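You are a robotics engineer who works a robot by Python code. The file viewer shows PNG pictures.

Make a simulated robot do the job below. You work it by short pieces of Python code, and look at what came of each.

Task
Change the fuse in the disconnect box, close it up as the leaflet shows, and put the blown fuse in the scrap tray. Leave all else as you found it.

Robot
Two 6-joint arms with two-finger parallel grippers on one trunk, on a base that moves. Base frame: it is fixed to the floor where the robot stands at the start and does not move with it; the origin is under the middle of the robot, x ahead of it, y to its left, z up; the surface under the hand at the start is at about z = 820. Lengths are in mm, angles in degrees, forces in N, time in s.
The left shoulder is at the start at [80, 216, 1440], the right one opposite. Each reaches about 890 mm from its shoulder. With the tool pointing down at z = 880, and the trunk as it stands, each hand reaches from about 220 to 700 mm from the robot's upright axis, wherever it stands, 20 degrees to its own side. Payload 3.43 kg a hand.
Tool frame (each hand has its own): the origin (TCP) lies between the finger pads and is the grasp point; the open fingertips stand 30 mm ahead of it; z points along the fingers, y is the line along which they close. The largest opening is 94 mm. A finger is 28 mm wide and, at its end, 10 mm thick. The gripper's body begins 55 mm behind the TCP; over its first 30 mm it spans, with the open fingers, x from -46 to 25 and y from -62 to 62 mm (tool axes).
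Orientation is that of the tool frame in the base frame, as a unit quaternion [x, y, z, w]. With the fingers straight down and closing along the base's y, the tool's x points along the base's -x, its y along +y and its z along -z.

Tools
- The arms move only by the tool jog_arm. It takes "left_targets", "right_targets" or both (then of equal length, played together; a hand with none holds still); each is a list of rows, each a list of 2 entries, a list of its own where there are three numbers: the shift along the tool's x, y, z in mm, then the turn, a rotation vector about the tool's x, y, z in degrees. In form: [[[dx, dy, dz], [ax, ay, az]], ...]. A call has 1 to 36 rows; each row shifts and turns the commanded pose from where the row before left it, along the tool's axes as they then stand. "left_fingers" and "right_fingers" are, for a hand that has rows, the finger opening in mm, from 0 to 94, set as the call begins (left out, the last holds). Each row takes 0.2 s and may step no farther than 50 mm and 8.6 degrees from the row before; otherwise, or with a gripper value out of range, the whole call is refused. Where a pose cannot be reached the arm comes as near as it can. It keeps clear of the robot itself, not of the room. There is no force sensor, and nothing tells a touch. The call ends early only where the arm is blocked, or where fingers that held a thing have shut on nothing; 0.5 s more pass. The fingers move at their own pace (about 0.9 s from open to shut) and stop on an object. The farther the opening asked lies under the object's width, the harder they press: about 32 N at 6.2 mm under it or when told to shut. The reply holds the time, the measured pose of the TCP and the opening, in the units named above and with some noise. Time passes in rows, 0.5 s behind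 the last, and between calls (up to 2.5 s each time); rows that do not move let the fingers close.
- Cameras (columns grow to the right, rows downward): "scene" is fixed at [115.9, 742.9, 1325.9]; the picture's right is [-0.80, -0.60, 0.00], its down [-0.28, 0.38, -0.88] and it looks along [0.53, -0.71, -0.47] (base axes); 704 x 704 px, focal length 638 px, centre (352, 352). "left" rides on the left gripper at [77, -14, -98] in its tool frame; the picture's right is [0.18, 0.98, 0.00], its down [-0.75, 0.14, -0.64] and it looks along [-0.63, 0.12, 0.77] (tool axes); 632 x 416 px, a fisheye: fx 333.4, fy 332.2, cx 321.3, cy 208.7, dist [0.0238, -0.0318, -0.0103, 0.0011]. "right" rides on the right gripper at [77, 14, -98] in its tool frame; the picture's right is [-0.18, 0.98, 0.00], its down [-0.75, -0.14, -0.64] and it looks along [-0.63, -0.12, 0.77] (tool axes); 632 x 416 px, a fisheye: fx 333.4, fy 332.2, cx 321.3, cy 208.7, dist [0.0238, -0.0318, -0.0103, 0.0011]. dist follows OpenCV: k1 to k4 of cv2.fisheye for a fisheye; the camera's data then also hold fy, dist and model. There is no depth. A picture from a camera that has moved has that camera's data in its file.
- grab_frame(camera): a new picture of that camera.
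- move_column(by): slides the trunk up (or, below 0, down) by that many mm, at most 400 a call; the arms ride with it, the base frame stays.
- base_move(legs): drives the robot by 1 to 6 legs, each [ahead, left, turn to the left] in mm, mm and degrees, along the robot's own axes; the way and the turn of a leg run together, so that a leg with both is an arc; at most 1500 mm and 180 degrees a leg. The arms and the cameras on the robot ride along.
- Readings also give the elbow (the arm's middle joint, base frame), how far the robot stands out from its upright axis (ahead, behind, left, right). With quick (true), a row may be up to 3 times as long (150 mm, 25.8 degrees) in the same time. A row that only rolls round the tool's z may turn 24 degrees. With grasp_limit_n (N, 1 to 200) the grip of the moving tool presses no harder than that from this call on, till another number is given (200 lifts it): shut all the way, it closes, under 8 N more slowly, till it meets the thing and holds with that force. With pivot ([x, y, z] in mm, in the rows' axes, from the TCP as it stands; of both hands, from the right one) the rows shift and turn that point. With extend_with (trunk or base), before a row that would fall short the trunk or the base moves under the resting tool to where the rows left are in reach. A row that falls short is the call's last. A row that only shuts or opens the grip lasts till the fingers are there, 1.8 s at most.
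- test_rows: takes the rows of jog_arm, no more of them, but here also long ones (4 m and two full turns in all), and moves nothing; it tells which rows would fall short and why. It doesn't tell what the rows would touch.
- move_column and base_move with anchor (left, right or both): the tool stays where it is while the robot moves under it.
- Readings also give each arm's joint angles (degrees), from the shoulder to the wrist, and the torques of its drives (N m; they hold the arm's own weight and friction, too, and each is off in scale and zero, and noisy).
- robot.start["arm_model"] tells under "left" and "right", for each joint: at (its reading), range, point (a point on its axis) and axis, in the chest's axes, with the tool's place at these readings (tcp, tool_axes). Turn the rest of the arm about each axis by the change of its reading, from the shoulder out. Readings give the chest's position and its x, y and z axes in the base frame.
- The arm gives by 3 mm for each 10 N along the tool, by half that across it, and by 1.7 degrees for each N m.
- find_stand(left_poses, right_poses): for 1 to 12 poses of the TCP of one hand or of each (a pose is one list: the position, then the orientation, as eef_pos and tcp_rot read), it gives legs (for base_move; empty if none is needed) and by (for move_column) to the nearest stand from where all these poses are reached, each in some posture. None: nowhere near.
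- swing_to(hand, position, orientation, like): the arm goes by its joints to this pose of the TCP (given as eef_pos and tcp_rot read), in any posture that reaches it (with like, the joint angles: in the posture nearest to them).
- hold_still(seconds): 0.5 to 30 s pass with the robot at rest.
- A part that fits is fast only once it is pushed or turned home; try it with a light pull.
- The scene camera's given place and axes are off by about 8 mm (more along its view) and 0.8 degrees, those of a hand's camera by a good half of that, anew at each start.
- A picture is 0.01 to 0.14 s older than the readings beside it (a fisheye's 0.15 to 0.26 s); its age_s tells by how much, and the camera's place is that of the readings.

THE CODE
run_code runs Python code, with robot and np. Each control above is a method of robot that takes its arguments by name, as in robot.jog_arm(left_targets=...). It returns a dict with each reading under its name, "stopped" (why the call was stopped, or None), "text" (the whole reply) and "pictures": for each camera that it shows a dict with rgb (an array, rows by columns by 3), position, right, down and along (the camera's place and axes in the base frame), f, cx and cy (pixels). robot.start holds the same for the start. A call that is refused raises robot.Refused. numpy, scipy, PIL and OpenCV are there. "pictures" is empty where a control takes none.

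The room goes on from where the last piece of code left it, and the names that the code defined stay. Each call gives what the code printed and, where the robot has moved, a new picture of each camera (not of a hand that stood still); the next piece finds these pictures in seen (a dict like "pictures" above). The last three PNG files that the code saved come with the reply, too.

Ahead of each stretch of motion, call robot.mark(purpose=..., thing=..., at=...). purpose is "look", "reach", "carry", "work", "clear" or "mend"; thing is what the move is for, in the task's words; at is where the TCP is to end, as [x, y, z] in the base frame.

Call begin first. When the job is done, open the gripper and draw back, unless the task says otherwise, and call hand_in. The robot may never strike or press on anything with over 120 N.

Request:
begin()

```text
The code runs in /workdir/runs/start0.
clock: 0.0
left_eef_pos: [473.6, 242.1, 978.7]
left_tcp_rot: [0.0, 1.0, 0.001, 0.0]
left_opening: 94.0
left_joint angles: [3.8, 8.4, 0.0, 105.9, 0.0, -114.3, -3.8]
left_joint torques: [-0.02, 11.8, 0.04, 7.37, 0.05, -0.07, -0.03]
left_elbow: [171.1, 221.4, 1085.1]
right_eef_pos: [610.8, -226.2, 1023.9]
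right_tcp_rot: [0.001, 1.0, 0.0, 0.0]
right_opening: 94.1
right_joint angles: [1.0, 31.5, 0.0, 79.5, 0.0, -111.0, -1.0]
right_joint torques: [0.51, 16.74, -0.16, 6.46, -0.09, -0.1, 0.02]
right_elbow: [302.9, -220.3, 1149.9]
trunk travel left (down, up): [-772.0, 68.0]
robot x, y, heading: [0.1, -2.1, -0.1]
stands out: [657.0, 332.0, 305.0, 304.0]
chest position: [0.2, -0.9, 1440.4]
chest axes: [[1.0, 0.0, -0.0003], [0.0, 1.0, 0.0], [0.0003, 0.0, 1.0]]
at 0 s; pictures: scene, right, left
```

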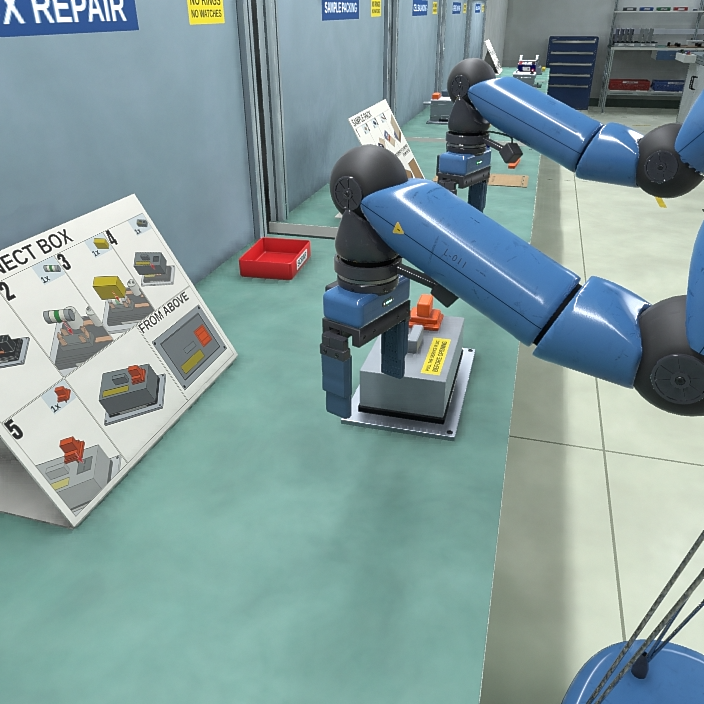

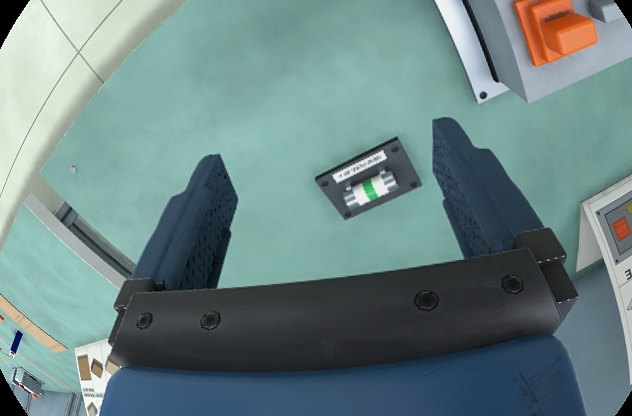

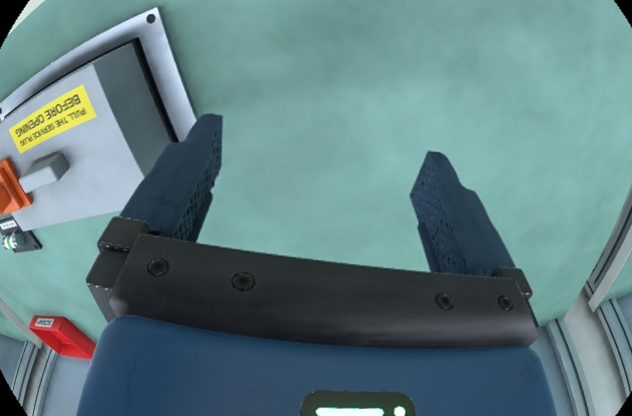

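```python
from PIL import Image
import cv2, os
print(robot.start.keys())
for k,v in robot.start.items():
    if k not in ('pictures',): print(k, v)
P=robot.start['pictures']
for c in P: print(c,{k:v for k,v in P[c].items() if k!='rgb'})
def crop(img,box,s,name):
    im=Image.fromarray(img).crop(box); im=im.resize((int(im.width*s),int(im.height*s)),Image.LANCZOS); im.save(name)
crop(P['scene']['rgb'],(0,180,250,540),4,'a.png')
crop(P['scene']['rgb'],(320,270,500,450),5,'b.png')
```

```text
dict_keys(['stopped', 'text', 'clock', 'left_eef_pos', 'left_tcp_rot', 'left_opening', 'left_joint angles', 'left_joint torques', 'left_elbow', 'right_eef_pos', 'right_tcp_rot', 'right_opening', 'right_joint angles', 'right_joint torques', 'right_elbow', 'trunk travel left (down, up)', 'robot x, y, heading', 'stands out', 'chest position', 'chest axes', 'pictures', 'arm_model'])
stopped None
text clock: 0.0
left_eef_pos: [473.6, 242.1, 978.7]
left_tcp_rot: [0.0, 1.0, 0.001, 0.0]
left_opening: 94.0
left_joint angles: [3.8, 8.4, 0.0, 105.9, 0.0, -114.3, -3.8]
left_joint torques: [-0.02, 11.8, 0.04, 7.37, 0.05, -0.07, -0.03]
left_elbow: [171.1, 221.4, 1085.1]
right_eef_pos: [610.8, -226.2, 1023.9]
right_tcp_rot: [0.001, 1.0, 0.0, 0.0]
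right_opening: 94.1
right_joint angles: [1.0, 31.5, 0.0, 79.5, 0.0, -111.0, -1.0]
right_joint torques: [0.51, 16.74, -0.16, 6.46, -0.09, -0.1, 0.02]
right_elbow: [302.9, -220.3, 1149.9]
trunk travel left (down, up): [-772.0, 68.0]
robot x, y, heading: [0.1, -2.1, -0.1]
stands out: [657.0, 332.0, 305.0, 304.0]
chest position: [0.2, -0.9, 1440.4]
chest axes: [[1.0, 0.0, -0.0003], [0.0, 1.0, 0.0], [0.0003, 0.0, 1.0]]
clock 0.0
left_eef_pos [473.6, 242.1, 978.7]
left_tcp_rot [0.0, 1.0, 0.001, 0.0]
left_opening 94.0
left_joint angles [3.8, 8.4, 0.0, 105.9, 0.0, -114.3, -3.8]
left_joint torques [-0.02, 11.8, 0.04, 7.37, 0.05, -0.07, -0.03]
left_elbow [171.1, 221.4, 1085.1]
right_eef_pos [610.8, -226.2, 1023.9]
right_tcp_rot [0.001, 1.0, 0.0, 0.0]
right_opening 94.1
right_joint angles [1.0, 31.5, 0.0, 79.5, 0.0, -111.0, -1.0]
right_joint torques [0.51, 16.74, -0.16, 6.46, -0.09, -0.1, 0.02]
right_elbow [302.9, -220.3, 1149.9]
trunk travel left (down, up) [-772.0, 68.0]
robot x, y, heading [0.1, -2.1, -0.1]
stands out [657.0, 332.0, 305.0, 304.0]
chest position [0.2, -0.9, 1440.4]
chest axes [[1.0, 0.0, -0.0003], [0.0, 1.0, 0.0], [0.0003, 0.0, 1.0]]
arm_model {'left': {'at': [3.82, 8.44, 0.0, 105.85, 0.0, -114.29, -3.83], 'range': [[-107.0, 107.0], [-66.0, 124.0], [0.0, 0.0], [2.0, 147.0], [-164.0, 164.0], [-115.0, 115.0], [-172.0, 172.0]], 'point': [[79.6, 215.6, 102.1], [79.6, 215.6, 0.2], [95.6, 216.7, -107.3], [169.3, 221.6, -352.8], [276.9, 228.8, -344.7], [473.3, 241.9, -255.8], [473.3, 241.9, -325.8]], 'axis': [[-0.0003, 0.0, 1.0], [0.0667, -0.9978, 0.0], [0.0, 0.0, 0.0], [0.0667, -0.9978, 0.0], [-0.9093, -0.0608, -0.4116], [0.0667, -0.9978, 0.0], [-0.0003, -0.0001, 1.0]], 'slides': [False, False, False, False, False, False, False], 'tcp': [473.4, 241.9, -460.8], 'tool_axes':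 [[-1.0, 0.0, -0.0003], [0.0, 1.0, 0.0001], [0.0003, 0.0001, -1.0]]}, 'right': {'at': [1.03, 31.53, 0.0, 79.46, 0.0, -110.99, -1.03], 'range': [[-107.0, 107.0], [-66.0, 124.0], [0.0, 0.0], [2.0, 147.0], [-164.0, 164.0], [-115.0, 115.0], [-172.0, 172.0]], 'point': [[79.6, -215.6, 102.1], [79.6, -215.6, 0.2], [136.5, -216.7, -92.4], [300.7, -219.6, -289.3], [408.9, -221.5, -287.4], [610.4, -225.2, -210.0], [610.4, -225.2, -280.0]], 'axis': [[0.0003, 0.0, -1.0], [-0.0179, -0.9998, 0.0], [0.0, 0.0, 0.0], [-0.0179, -0.9998, 0.0], [0.9334, -0.0168, 0.3584], [-0.018, -0.9998, 0.0], [0.0003, 0.0, -1.0]], 'slides': [False, False, False, False, False, False, False], 'tcp': [610.5, -225.2, -415.0], 'tool_axes': [[-1.0, 0.0001, -0.0003], [0.0001, 1.0, 0.0], [0.0003, 0.0, -1.0]]}}
scene {'position': array([ 115.9,  742.9, 1325.9]), 'right': array([-0.7997, -0.6004,  0.    ]), 'down': array([-0.2818,  0.3753, -0.883 ]), 'along': array([ 0.5301, -0.7062, -0.4693]), 'f': 637.9, 'cx': 352.0, 'cy': 352.0, 'age_s': 0.12}
right {'position': array([ 535.1, -209.8, 1122.7]), 'right': array([1.843e-01, 9.829e-01, 6.000e-04]), 'down': array([ 0.7536, -0.1417,  0.6418]), 'along': array([ 0.6309, -0.1178, -0.7668]), 'f': 333.4, 'cx': 321.3, 'cy': 208.7, 'fy': 332.2, 'dist': array([ 0.0238, -0.0318, -0.0103,  0.0011]), 'model': 'fisheye', 'age_s': 0.199}
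left {'position': array([ 396.2,  228.4, 1075. ]), 'right': array([-1.827e-01,  9.832e-01, -3.000e-04]), 'down': array([0.754 , 0.1403, 0.6417]), 'along': array([ 0.631 ,  0.117 , -0.7669]), 'f': 333.4, 'cx': 321.3, 'cy': 208.7, 'fy': 332.2, 'dist': array([ 0.0238, -0.0318, -0.0103,  0.0011]), 'model': 'fisheye', 'age_s': 0.174}
at 0 s; pictures: a.png, b.png
```

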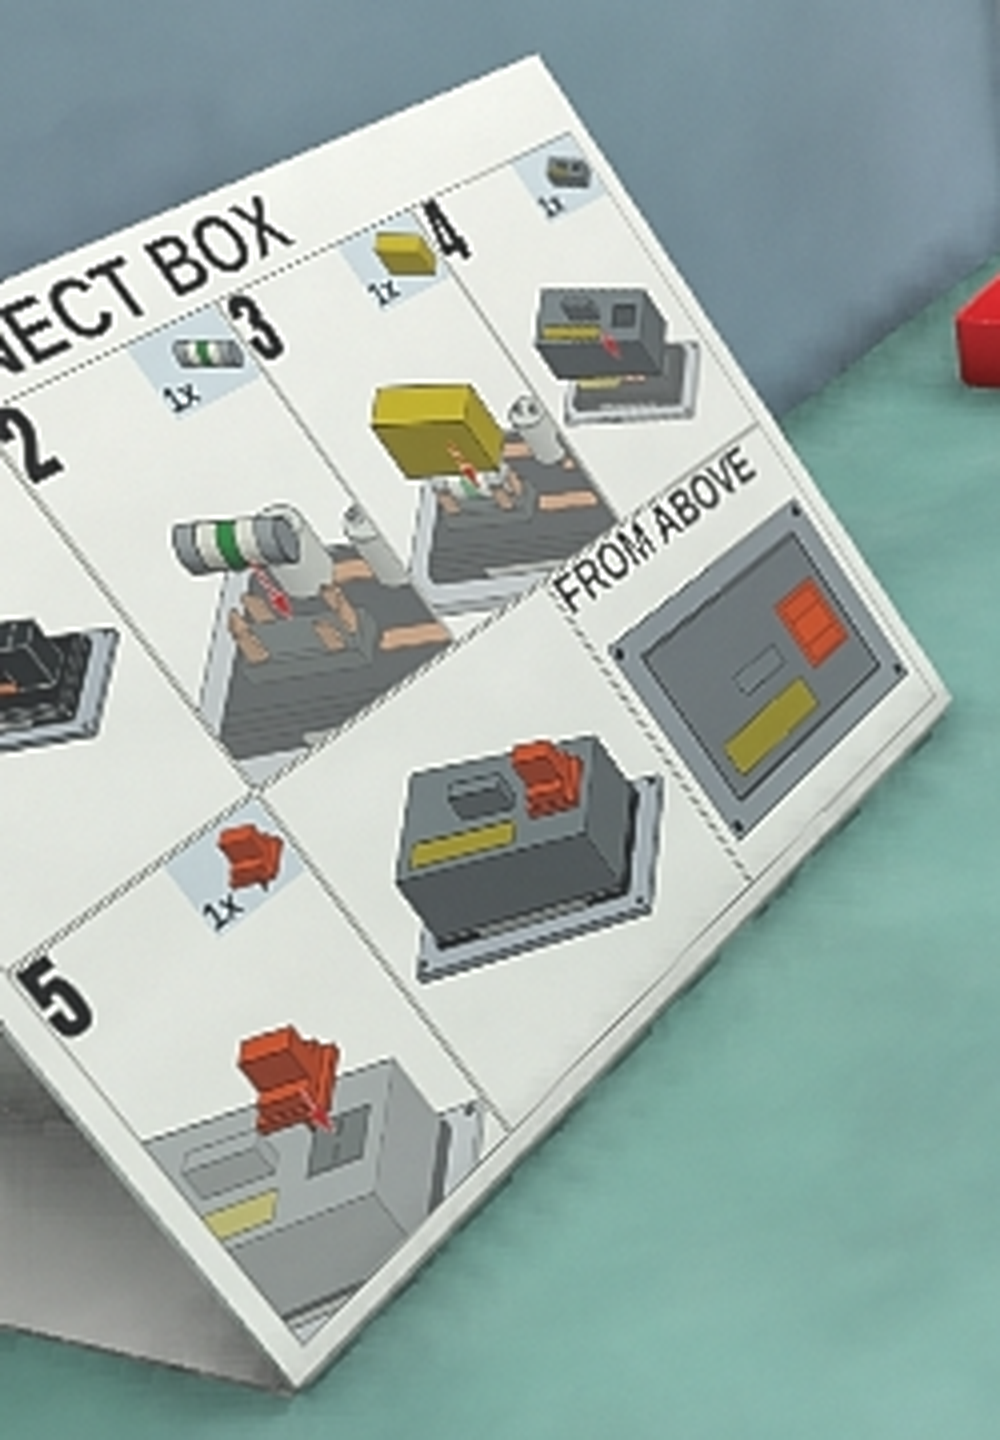

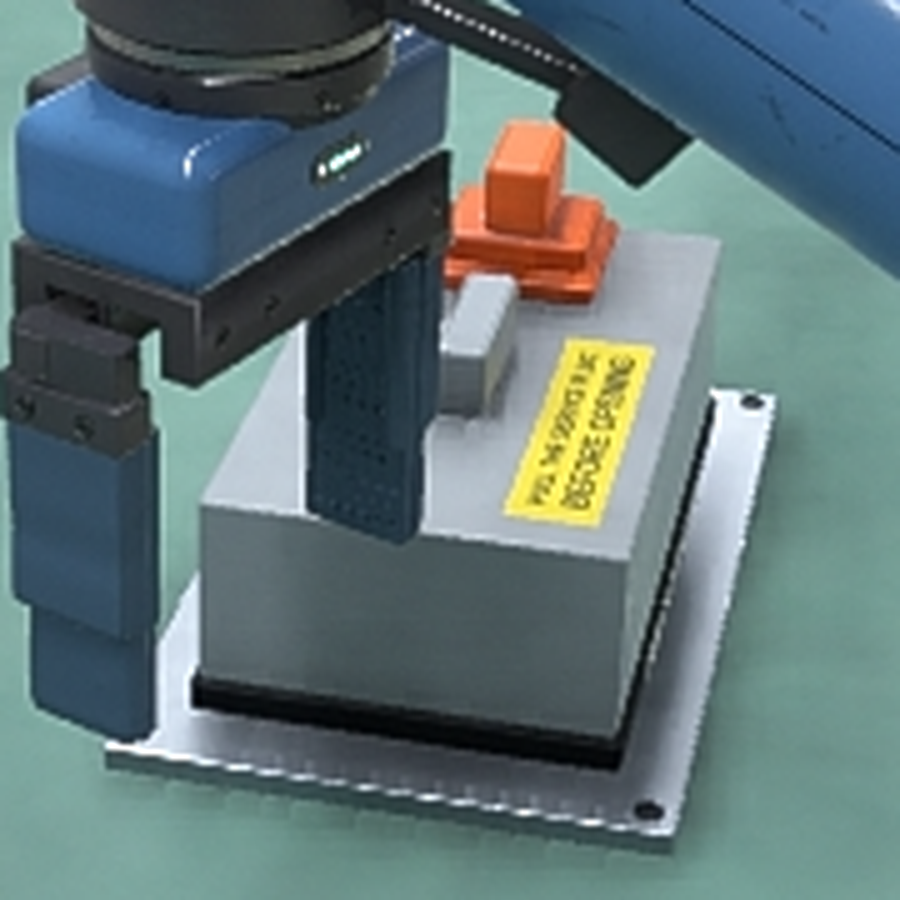

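```python
from scipy.spatial.transform import Rotation as R, Slerp
from scipy.optimize import least_squares
np.set_printoptions(precision=2,suppress=True)
def axes(c): return np.array([c['right'],c['down'],c['along']],float)
def proj(c,X):
    X=np.atleast_2d(np.array(X,float)); Y=(X-c['position'])@axes(c).T
    if c.get('model')=='fisheye':
        r=np.hypot(Y[:,0],Y[:,1]); th=np.arctan2(r,Y[:,2]); k=c['dist']
        td=th*(1+k[0]*th**2+k[1]*th**4+k[2]*th**6+k[3]*th**8); s=td/np.maximum(r,1e-9)
        return np.stack([c['cx']+c['f']*Y[:,0]*s,c['cy']+c['fy']*Y[:,1]*s],1)
    return np.stack([c['cx']+c['f']*Y[:,0]/Y[:,2],c['cy']+c['f']*Y[:,1]/Y[:,2]],1)
def ray(c,u,v):
    if c.get('model')=='fisheye':
        x=(u-c['cx'])/c['f'];y=(v-c['cy'])/c['fy'];td=np.hypot(x,y);k=c['dist'];th=td
        for i in range(30):
            th=th-(th*(1+k[0]*th**2+k[1]*th**4+k[2]*th**6+k[3]*th**8)-td)/(1+3*k[0]*th**2+5*k[1]*th**4+7*k[2]*th**6+9*k[3]*th**8)
        d=np.array([x/td*np.sin(th),y/td*np.sin(th),np.cos(th)])
    else: d=np.array([(u-c['cx'])/c['f'],(v-c['cy'])/c['f'],1])
    d=d@axes(c); return d/np.linalg.norm(d)
def onz(c,u,v,z):
    d=ray(c,u,v); return c['position']+d*(z-c['position'][2])/d[2]
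def tri(*obs):
    A=np.zeros((3,3));b=np.zeros(3)
    for c,u,v in obs:
        d=ray(c,u,v);M=np.eye(3)-np.outer(d,d);A+=M;b+=M@c['position']
    X=np.linalg.solve(A,b)
    return X,[np.round(proj(c,X)[0]-[u,v],1) for c,u,v in obs]
def grab(cam,n=4):
    fr=[robot.grab_frame(camera=cam) for i in range(n)]
    ps=[f['pictures'][cam] for f in fr]
    c=dict(ps[-1]); c['rgb']=np.mean([p['rgb'].astype(float) for p in ps],0).round().astype(np.uint8)
    for k in ('position','right','down','along'): c[k]=np.mean([p[k] for p in ps],0)
    c['fr']=fr[-1]
    return c
from PIL import ImageDraw
def crop(c,box,s,name,grid=10,pts=None,lines=None,gamma=1.0):
    img=c['rgb'] if isinstance(c,dict) else c
    if gamma!=1: img=(255*(img/255.)**gamma).astype(np.uint8)
    im=Image.fromarray(img).crop(box); im=im.resize((int(im.width*s),int(im.height*s)),Image.BICUBIC)
    d=ImageDraw.Draw(im)
    T=lambda u,v:((u-box[0]+.5)*s,(v-box[1]+.5)*s)
    if grid:
        for u in range(-(-box[0]//grid)*grid,box[2],grid):
            x=T(u,0)[0]; d.line([x,0,x,8],fill=(255,0,255)); d.text((x-8,9),str(u),fill=(255,0,255))
            for v in range(-(-box[1]//grid)*grid,box[3],grid):
                y=T(0,v)[1]; d.ellipse([x-1,y-1,x+1,y+1],fill=(255,0,255))
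        for v in range(-(-box[1]//grid)*grid,box[3],grid):
            y=T(0,v)[1]; d.line([0,y,8,y],fill=(255,0,255)); d.text((10,y-5),str(v),fill=(255,0,255))
    if pts is not None:
        for u,v in proj(c,pts):
            x,y=T(u,v); d.line([x-5,y,x+5,y],fill=(255,0,0)); d.line([x,y-5,x,y+5],fill=(255,0,0))
    if lines is not None:
        for a,b in lines:
            p=proj(c,np.linspace(a,b,12)); d.line([T(*q) for q in p],fill=(0,255,255))
    im.save(name)
def ortho(c,z,x0,x1,y0,y1,s,name=None,grid=20):
    # top view: up = +x, left = +y
    xs=np.arange(x1,x0,-1/s); ys=np.arange(y1,y0,-1/s)
    X,Y=np.meshgrid(xs,ys,indexing='ij'); p=proj(c,np.stack([X.ravel(),Y.ravel(),np.full(X.size,z)],1)).astype(np.float32)
    o=cv2.remap(c['rgb'],p[:,0].reshape(X.shape),p[:,1].reshape(X.shape),cv2.INTER_CUBIC)
    im=Image.fromarray(o); d=ImageDraw.Draw(im)
    for x in range(int(-(-x0//grid)*grid),int(x1)+1,grid):
        d.text((2,(x1-x)*s-5),str(x),fill=(255,0,255))
        for y in range(int(-(-y0//grid)*grid),int(y1)+1,grid):
            a,b=(y1-y)*s,(x1-x)*s; d.ellipse([a-1,b-1,a+1,b+1],fill=(255,0,255))
    for y in range(int(-(-y0//grid)*grid),int(y1)+1,grid): d.text(((y1-y)*s-8,2),str(y),fill=(255,0,255))
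    if name: im.save(name)
    return im
S0=grab('scene',6);L0=grab('left',6);R0=grab('right',6)
print(S0['fr']['text'])
crop(S0,(330,280,490,450),6,'a.png')
crop(L0,(0,0,230,270),4,'b.png')
crop(R0,(420,0,632,120),6,'c.png')
```

```text
taken
at 0 s; pictures: a.png, b.png, c.png
```

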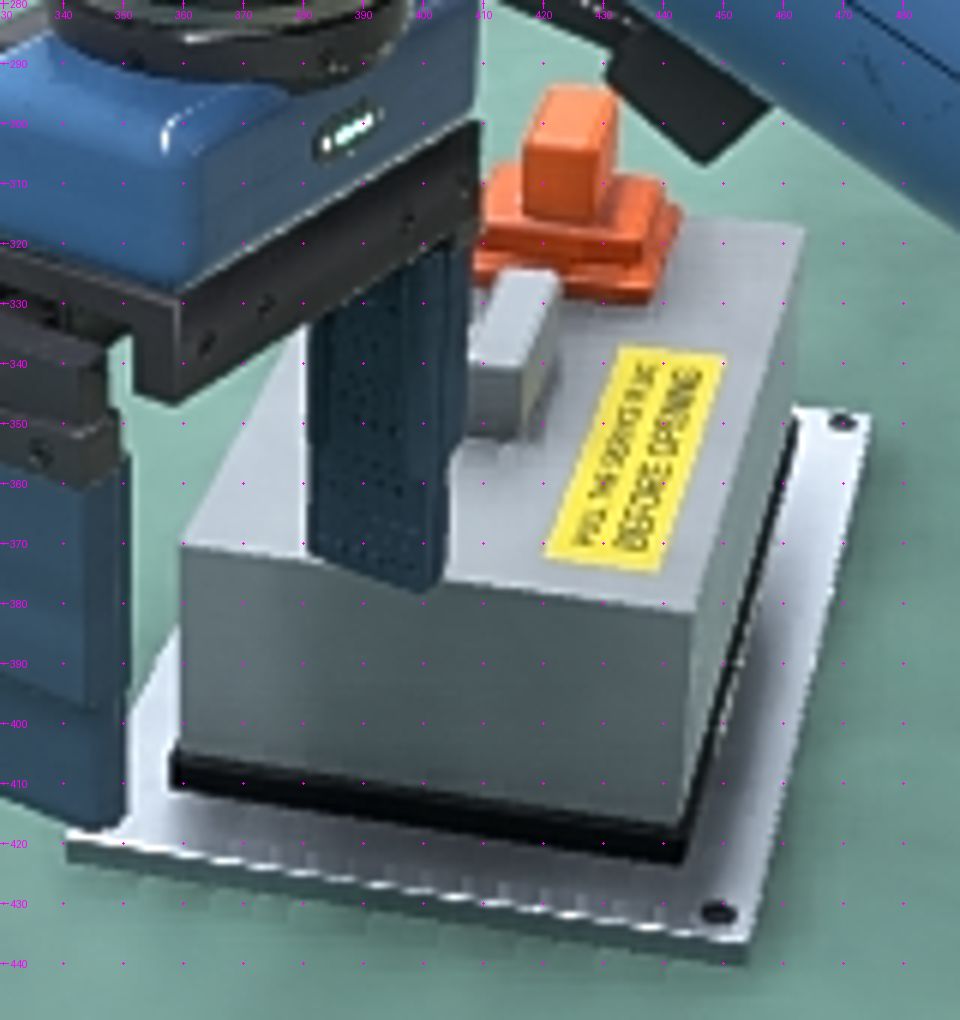

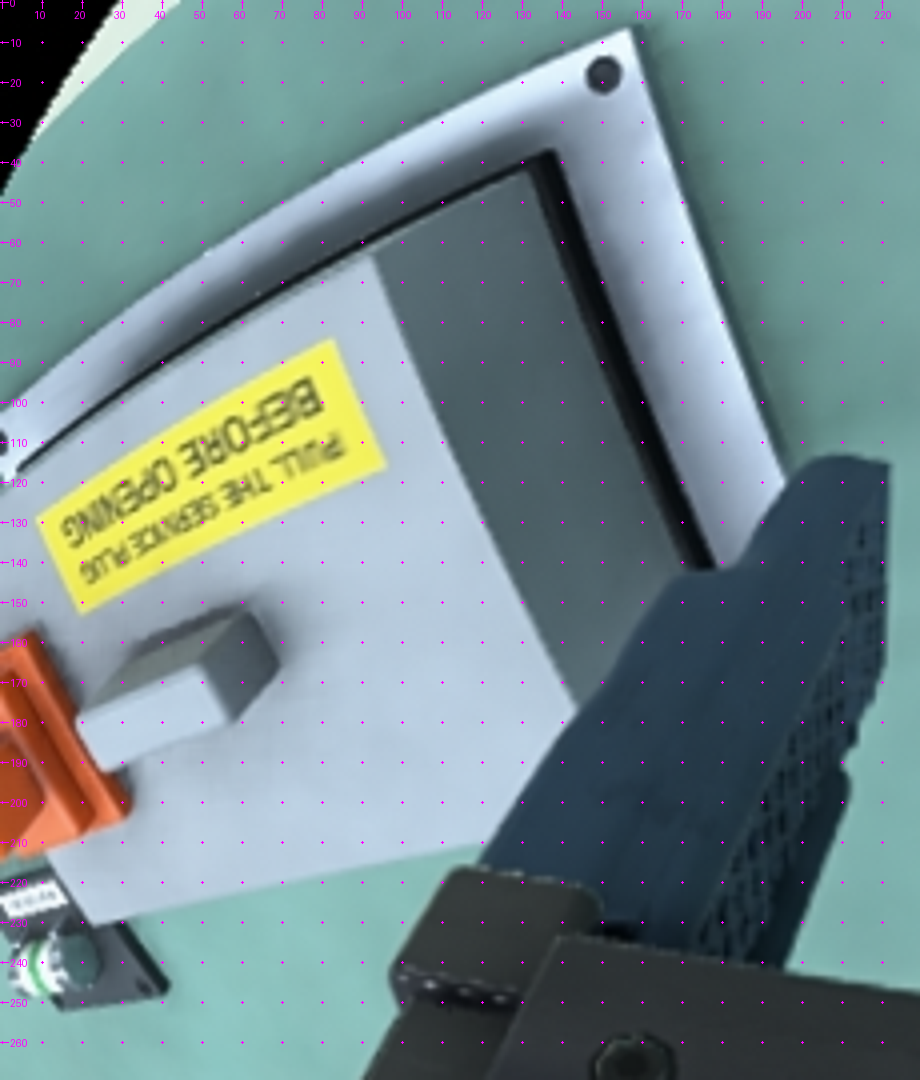

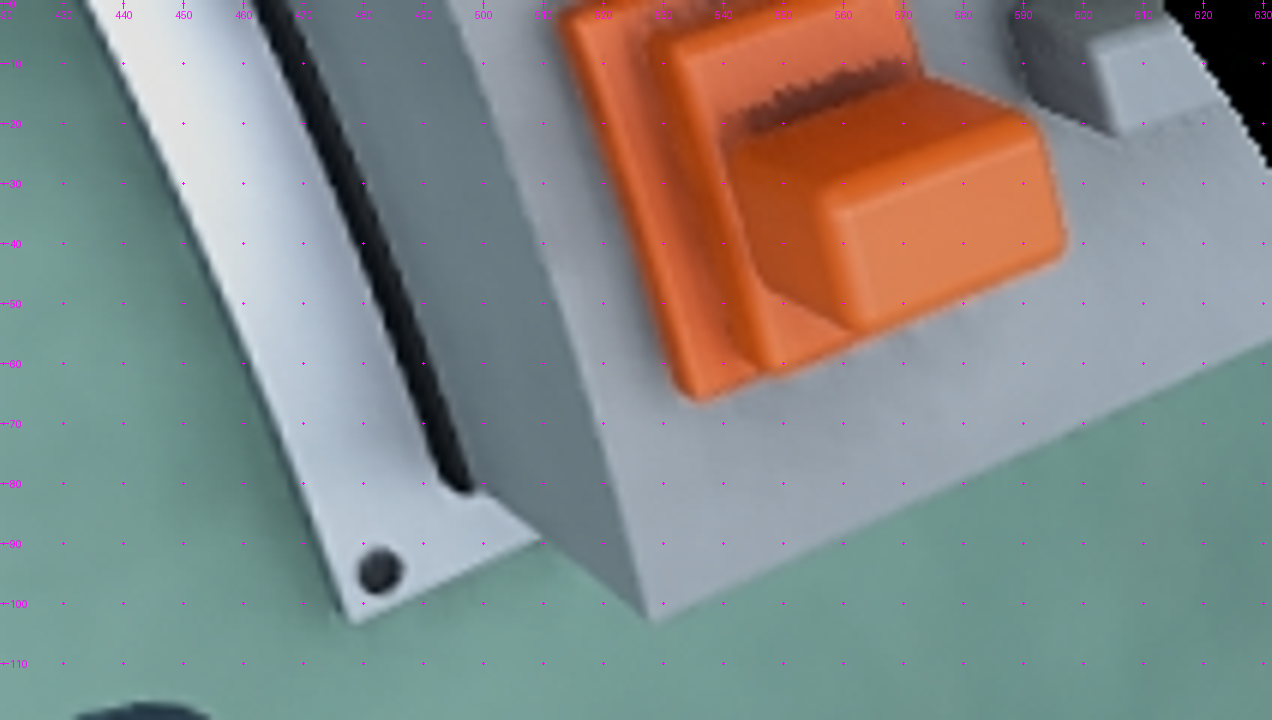

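```python
print('screw near-left',tri((S0,449,431.5),(L0,150.3,18)))
print('plate corner',tri((S0,454,436),(L0,157,6.5)))
print('lid NL',tri((S0,445,381.5),(L0,92.5,63)))
print('label',tri((S0,439,374.5),(L0,82.7,84)),tri((S0,420,372.5),(L0,96.3,116)),tri((S0,450.5,338.5),(L0,8.5,128.8)),tri((S0,432.7,337),(L0,19.5,153)))
print('lid FR',tri((R0,528,103),(L0,23,230.5)))
print('handle top',tri((S0,416.3,340.7),(L0,49.5,165.3)),tri((S0,423,324.5),(L0,18.3,179.5),(R0,601.5,7)),tri((S0,413.5,324),(L0,24.5,192.5),(R0,605.5,22)))
print('plug top',tri((S0,432.5,294.5),(R0,558,33)),tri((S0,421,293.5),(R0,563,55)),tri((S0,429,304),(R0,592,20)),tri((S0,416.7,303),(R0,597.5,41.5)))
for z in (820,826): print(z,onz(S0,449,431.5,z),onz(S0,470,349.7,z),onz(R0,482.8,94.6,z),onz(L0,150.3,18,z))
ortho(S0,820,250,950,-400,650,1,'a.png',50)
ortho(R0,820,400,850,-450,100,2,'b.png',50)
crop(R0,(300,125,440,230),7,'c.png')
```

```text
screw near-left (array([434.85, 105.8 , 833.27]), [array([-1.4,  0. ]), array([-1.2, -1.9])])
plate corner (array([425.34, 110.45, 832.6 ]), [array([-1.8,  0.1]), array([-1.6, -2.5])])
lid NL (array([450.29,  98.51, 901.7 ]), [array([-1.3,  0. ]), array([-1.4, -2.2])])
label (array([463.49,  90.99, 904.31]), [array([-1.1, -0.1]), array([-1.1, -1.9])]) (array([487.03,  98.71, 902.96]), [array([-0.5, -0.2]), array([-0.4, -1. ])]) (array([492.54,  10.31, 915.67]), [array([-1.3,  0.3]), array([-1.5, -1.4])]) (array([515.21,  18.27, 914.95]), [array([-0.1, -0. ]), array([-0.1, -0.3])])
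lid FR (array([641.21, -60.61, 892.79]), [array([-1.6, -3.5]), array([0.5, 2.8])])
handle top (array([510.26,  71.4 , 931.95]), [array([0.2, 0.1]), array([0.1, 0.4])]) (array([546.32,  -0.96, 915.84]), [array([-1.9,  1.6]), array([-2.6,  3.8]), array([-1.7, -4.4])]) (array([559.  ,   3.62, 915.9 ]), [array([-1.4,  0.9]), array([-1.5,  3.3]), array([-1.6, -4. ])])
plug top (array([570.82, -68.83, 938.81]), [array([-1.4, -0.8]), array([-1.7, -3.7])]) (array([586.9 , -62.54, 938.17]), [array([-0.8, -0.6]), array([-1. , -2.3])]) (array([557.5 , -35.24, 938.15]), [array([-1.7, -0.9]), array([-1.8, -4. ])]) (array([573.82, -27.92, 937.76]), [array([-1.1, -0.8]), array([-1.2, -2.8])])
820 [441.94  87.35 820.  ] [ 531.79 -145.59  820.  ] [665.95 -68.02 820.  ] [438.63 100.2  820.  ]
826 [438.07  95.12 826.  ] [ 526.86 -135.05  826.  ] [663.36 -70.83 826.  ] [437.63 103.22 826.  ]
at 0 s; pictures: a.png, b.png, c.png
```

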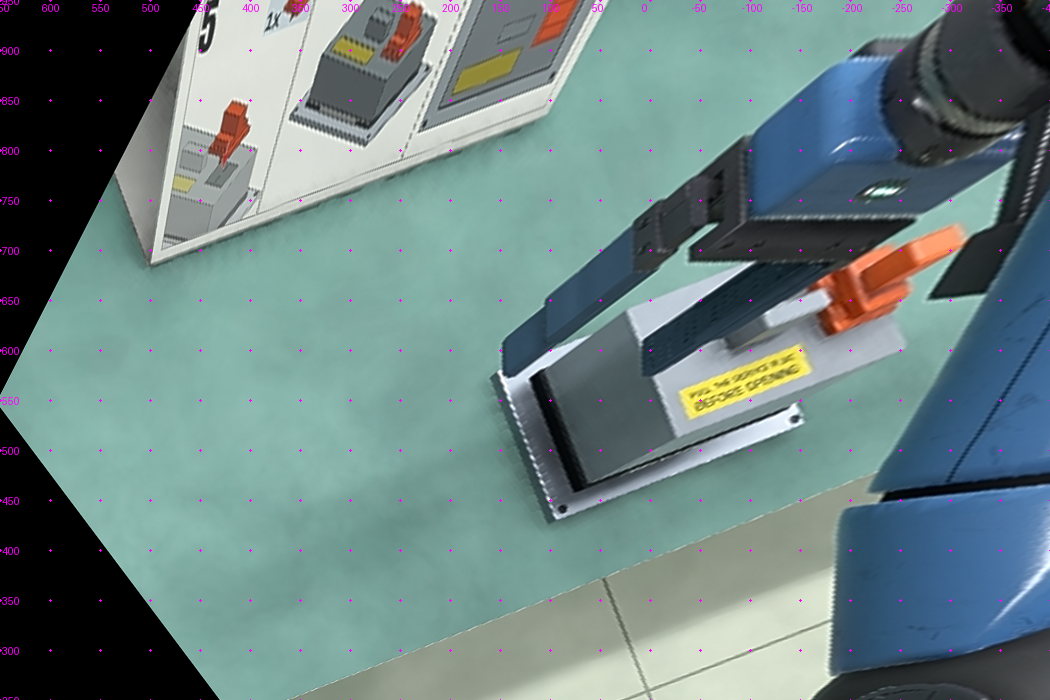

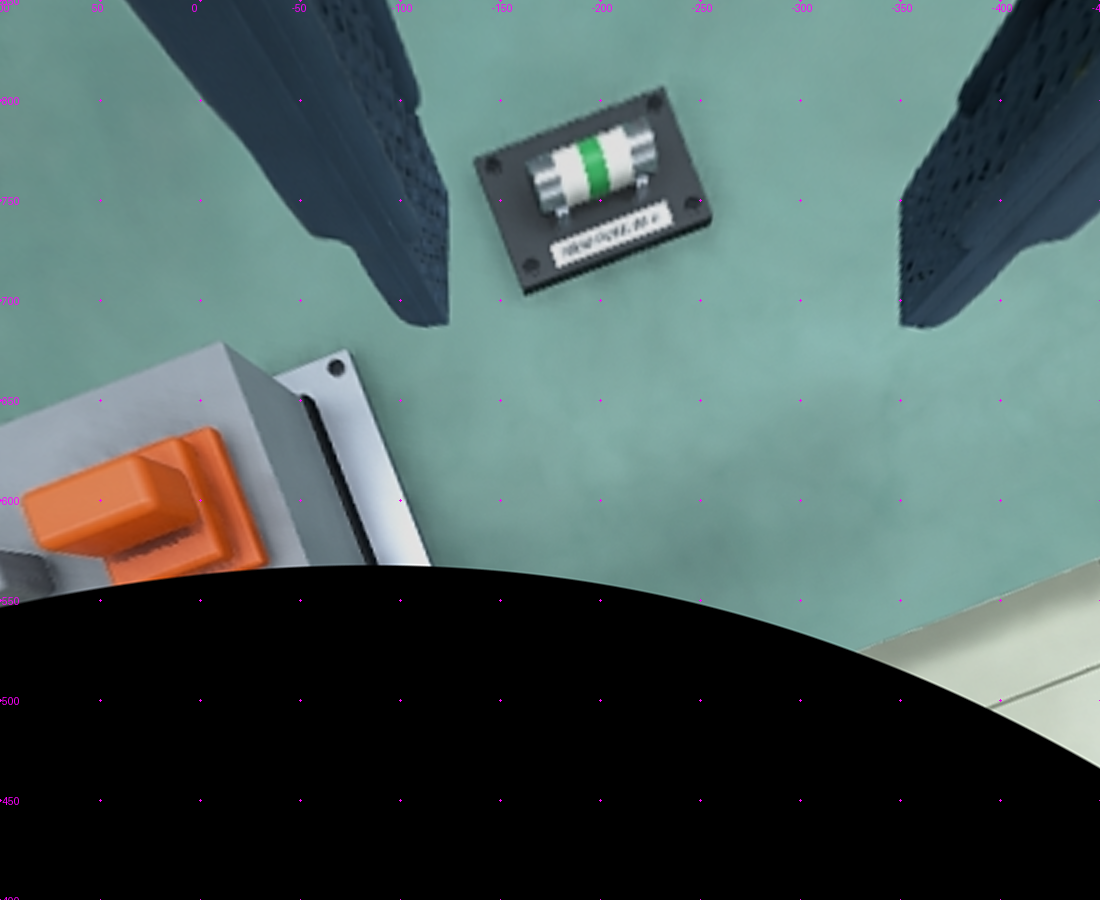

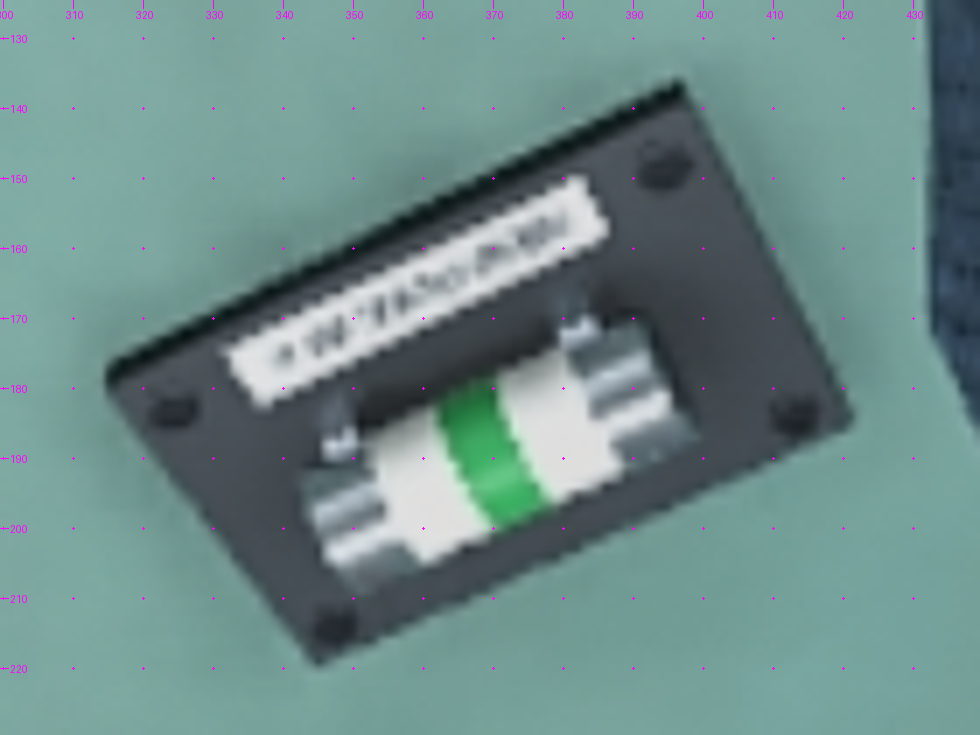

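```python
crop(S0,(225,220,335,295),8,'a.png')
crop(L0,(10,300,110,375),8,'b.png')
ortho(S0,820,350,1150,-800,300,1,'c.png',50)
def Rdown(yaw): return R.from_euler('z',yaw,degrees=True)*R.from_quat([0,1,0,0])
def pose(p,yaw): return list(map(float,p))+list(map(float,Rdown(yaw).as_quat()))
for uv in [(241,277),(293,279),(309,257)]: print(onz(S0,*uv,820))
print(onz(R0,370,190,845))
```

```text
[1088.14 -151.08  820.  ]
[ 990.06 -209.98  820.  ]
[1053.38 -337.83  820.  ]
[ 747.85 -197.73  845.  ]
at 0 s; pictures: a.png, b.png, c.png
```

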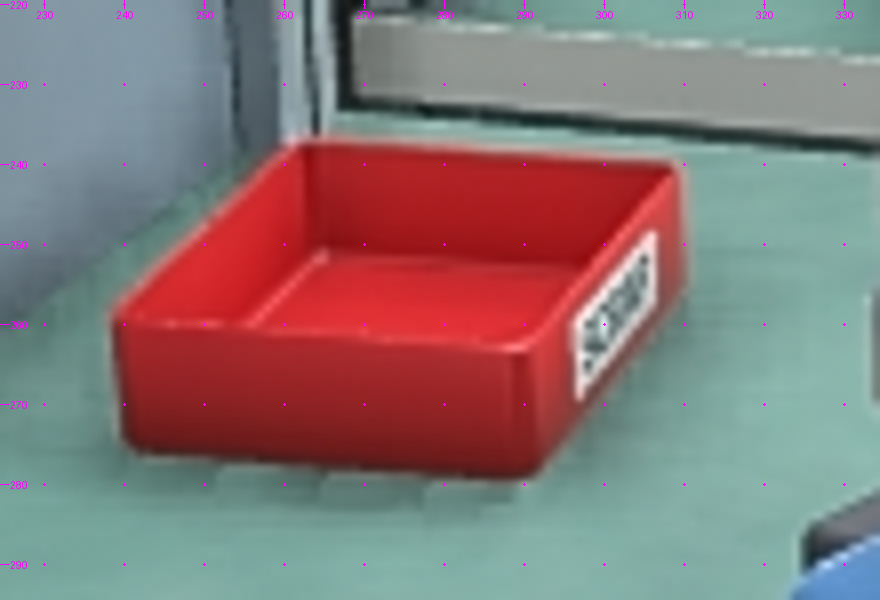

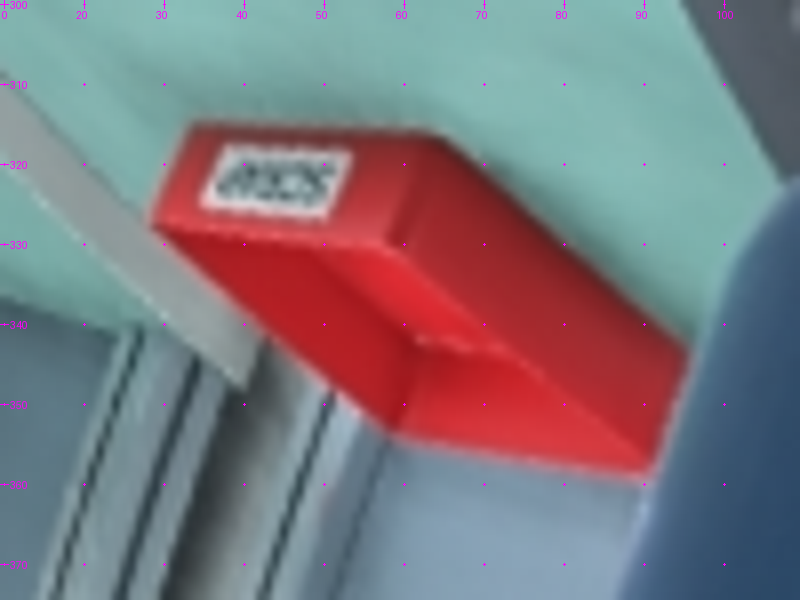

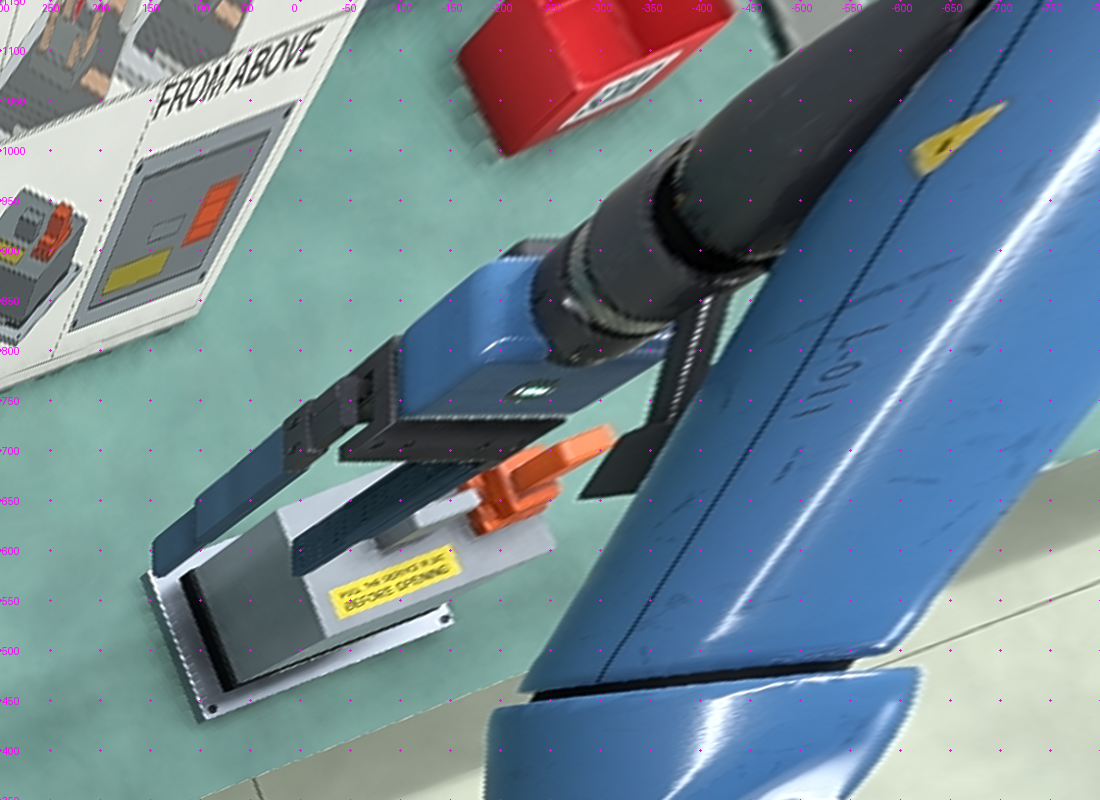

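```python
crop(S0,(440,300,704,704),3,'a.png',20)
crop(S0,(400,0,704,240),4,'b.png',20)
crop(R0,(0,0,220,416),3,'c.png',20)
for z in (150,250,350,450): print(z,[onz(S0,*uv,z) for uv in [(562,703),(585,665),(615,643),(680,647),(640,668)]])
print('edge',[onz(S0,*uv,820) for uv in [(480,703),(510,436),(536,200)]])
print(robot.find_stand(right_poses=[pose([1040,-230,865],-69)]))
print(robot.find_stand(right_poses=[pose([747,-197,865],-69),pose([520,50,865],-69)]))
print(robot.find_stand(right_poses=[pose([1040,-230,865],-69),pose([747,-197,865],-69),pose([520,50,865],-69)],left_poses=[pose([572,-48,950],-69)]))
```

```text
150 [array([ 253.51, -115.6 ,  150.  ]), array([ 245.83, -222.97,  150.  ]), array([ 212.76, -312.22,  150.  ]), array([ 100.61, -384.38,  150.  ]), array([ 154.1 , -283.39,  150.  ])]
250 [array([241.8, -42.6, 250. ]), array([ 234.78, -140.83,  250.  ]), array([ 204.53, -222.49,  250.  ]), array([ 101.91, -288.51,  250.  ]), array([ 150.85, -196.11,  250.  ])]
350 [array([230.1 ,  30.41, 350.  ]), array([223.73, -58.69, 350.  ]), array([ 196.29, -132.76,  350.  ]), array([ 103.21, -192.65,  350.  ]), array([ 147.6 , -108.84,  350.  ])]
450 [array([218.4 , 103.42, 450.  ]), array([212.68,  23.45, 450.  ]), array([188.05, -43.03, 450.  ]), array([104.51, -96.78, 450.  ]), array([144.35, -21.56, 450.  ])]
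edge [array([229.55, 414.43, 820.  ]), array([370.69,  47.01, 820.  ]), array([  832.21, -1150.21,   820.  ])]
{'stopped': None, 'text': 'legs: [[300.0, -150.0, 0.0], [0.0, 0.0, 30.0]]\nby: -200.0', 'legs': [[300.0, -150.0, 0.0], [0.0, 0.0, 30.0]], 'by': -200.0, 'pictures': {}}
{'stopped': None, 'text': 'legs: [[225.0, 0.0, 0.0]]\nby: -100.0', 'legs': [[225.0, 0.0, 0.0]], 'by': -100.0, 'pictures': {}}
{'stopped': None, 'text': 'legs: [[300.0, -300.0, 0.0], [0.0, 0.0, 60.0]]\nby: 0.0', 'legs': [[300.0, -300.0, 0.0], [0.0, 0.0, 60.0]], 'by': 0.0, 'pictures': {}}
at 0 s; pictures: scene, a.png, b.png, c.png
```

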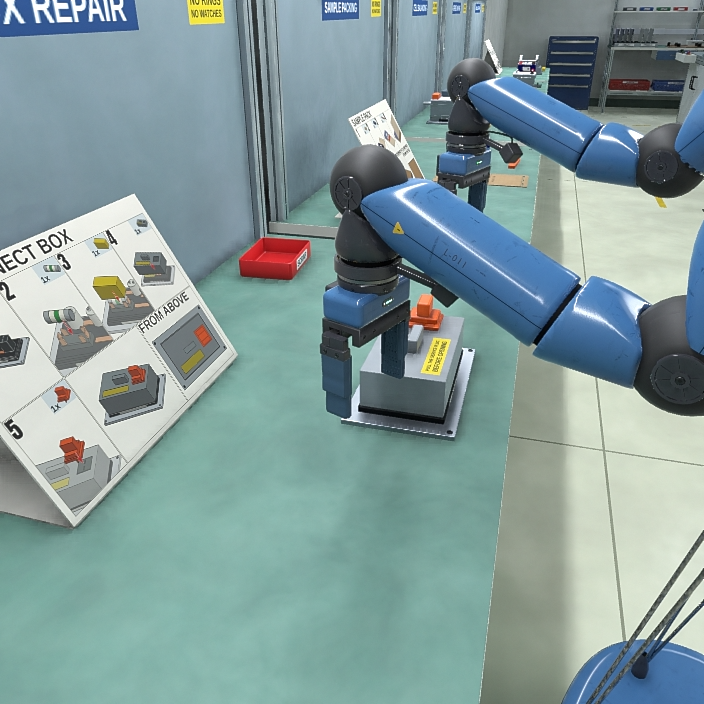

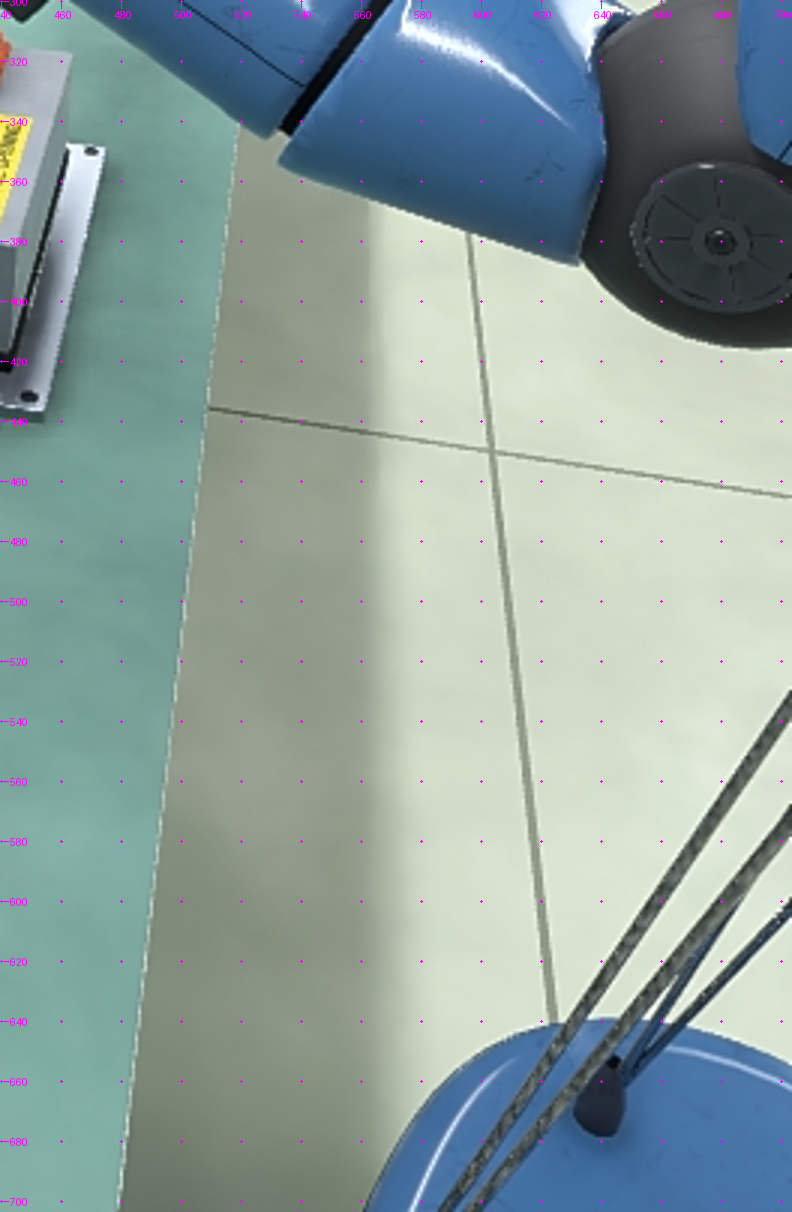

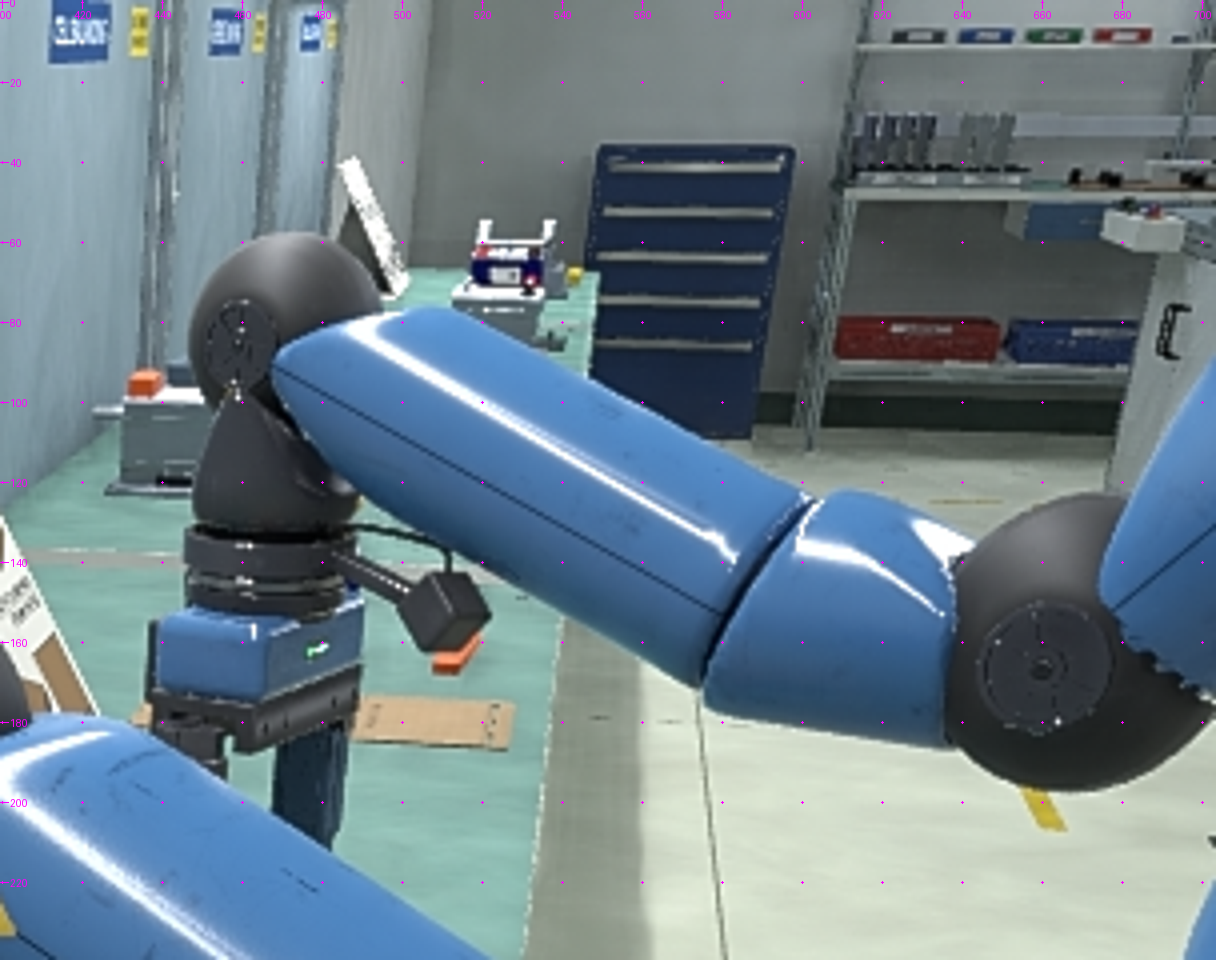

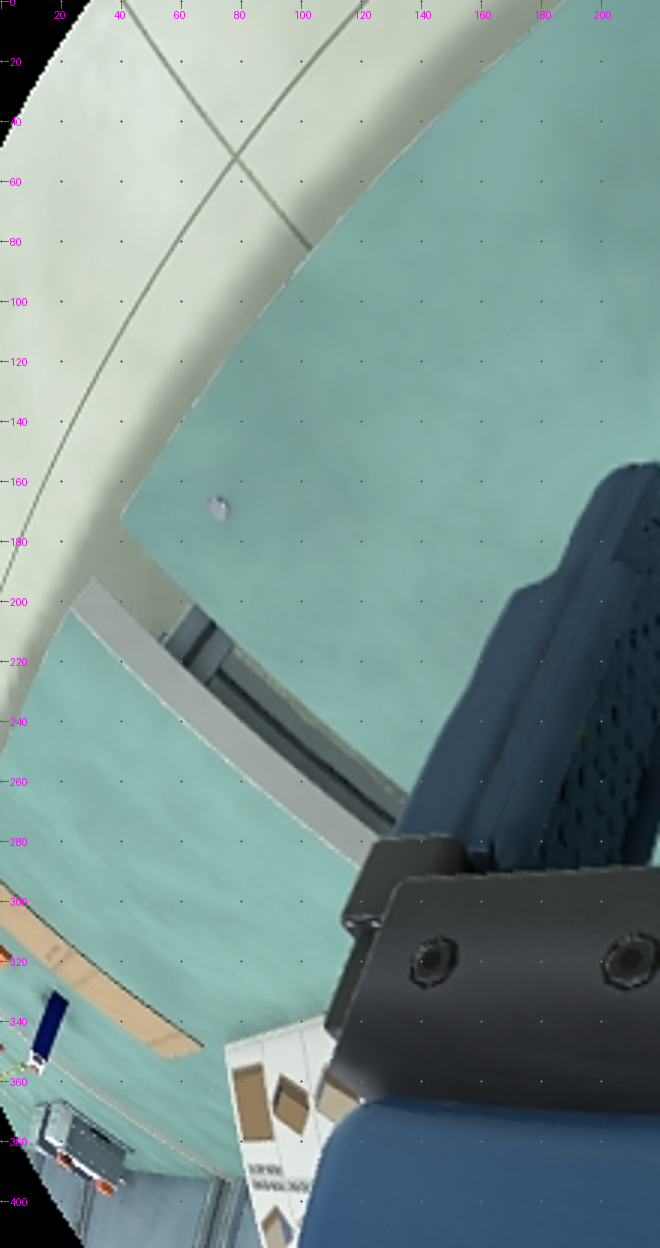

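```python
A=np.radians(21.1); U=np.array([np.cos(A),np.sin(A),0]); V=np.array([-np.sin(A),np.cos(A),0]); Z=np.array([0,0,1.])
def W(u,v,z): return u*U+v*V+z*Z
def B(p): p=np.array(p); return np.array([p@U,p@V,p@Z]).T
th=np.radians(38); d=W(110,-240,0)[:2]
c,s=np.cos(-th/2),np.sin(-th/2); leg=np.array([[c,-s],[s,c]])@d*(th/2)/np.sin(th/2)
print(leg,d)
robot.mark(purpose='reach',thing='disconnect box',at=[413,298,1019])
r=robot.base_move(legs=[[float(leg[0]),float(leg[1]),38]]); print(r['text'])
r=robot.move_column(by=40); print(r['text'])
```

```text
[ 120.92 -240.19] [ 189.02 -184.31]
clock: 2.4
left_eef_pos: [410.5, 301.0, 978.2]
left_tcp_rot: [-0.329, 0.944, 0.0, 0.001]
left_opening: 94.0
left_joint angles: [3.8, 8.4, 0.0, 105.8, 0.0, -114.3, -3.8]
left_joint torques: [0.05, 11.62, -0.13, 7.46, 0.11, -0.01, -0.04]
left_elbow: [186.3, 96.8, 1086.9]
right_eef_pos: [808.6, 21.3, 1025.5]
right_tcp_rot: [-0.329, 0.944, -0.001, 0.001]
right_opening: 94.1
right_joint angles: [1.0, 31.5, 0.0, 79.4, 0.0, -111.0, -1.0]
right_joint torques: [0.28, 16.87, -0.11, 6.88, -0.13, -0.03, -0.04]
right_elbow: [563.3, -168.0, 1150.8]
trunk travel left (down, up): [-772.0, 68.0]
robot x, y, heading: [191.5, -183.0, 38.4]
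stands out: [656.0, 406.0, 347.0, 374.0]
chest position: [189.2, -182.2, 1440.5]
chest axes: [[0.7837, 0.6211, 0.0009], [-0.6211, 0.7837, -0.0013], [-0.0016, 0.0005, 1.0]]
clock: 3.5
left_eef_pos: [413.5, 302.0, 1017.9]
left_tcp_rot: [-0.329, 0.944, 0.001, 0.0]
left_opening: 94.0
left_joint angles: [3.9, 8.5, 0.0, 105.8, 0.0, -114.2, -3.9]
left_joint torques: [-0.39, 11.51, -0.18, 7.51, 0.02, -0.17, 0.03]
left_elbow: [187.6, 99.5, 1130.5]
right_eef_pos: [809.7, 19.8, 1063.1]
right_tcp_rot: [-0.329, 0.944, -0.001, -0.001]
right_opening: 94.1
right_joint angles: [1.0, 31.5, 0.0, 79.4, 0.0, -110.9, -1.0]
right_joint torques: [0.59, 17.19, -0.37, 6.98, -0.04, -0.18, -0.08]
right_elbow: [564.2, -167.6, 1191.2]
trunk travel left (down, up): [-812.0, 28.0]
robot x, y, heading: [191.8, -183.1, 38.4]
stands out: [658.0, 406.0, 347.0, 374.0]
chest position: [191.2, -182.8, 1480.2]
chest axes: [[0.7841, 0.6206, -0.0006], [-0.6206, 0.7841, 0.0], [0.0005, 0.0004, 1.0]]
at 4 s; pictures: scene, right, left
```

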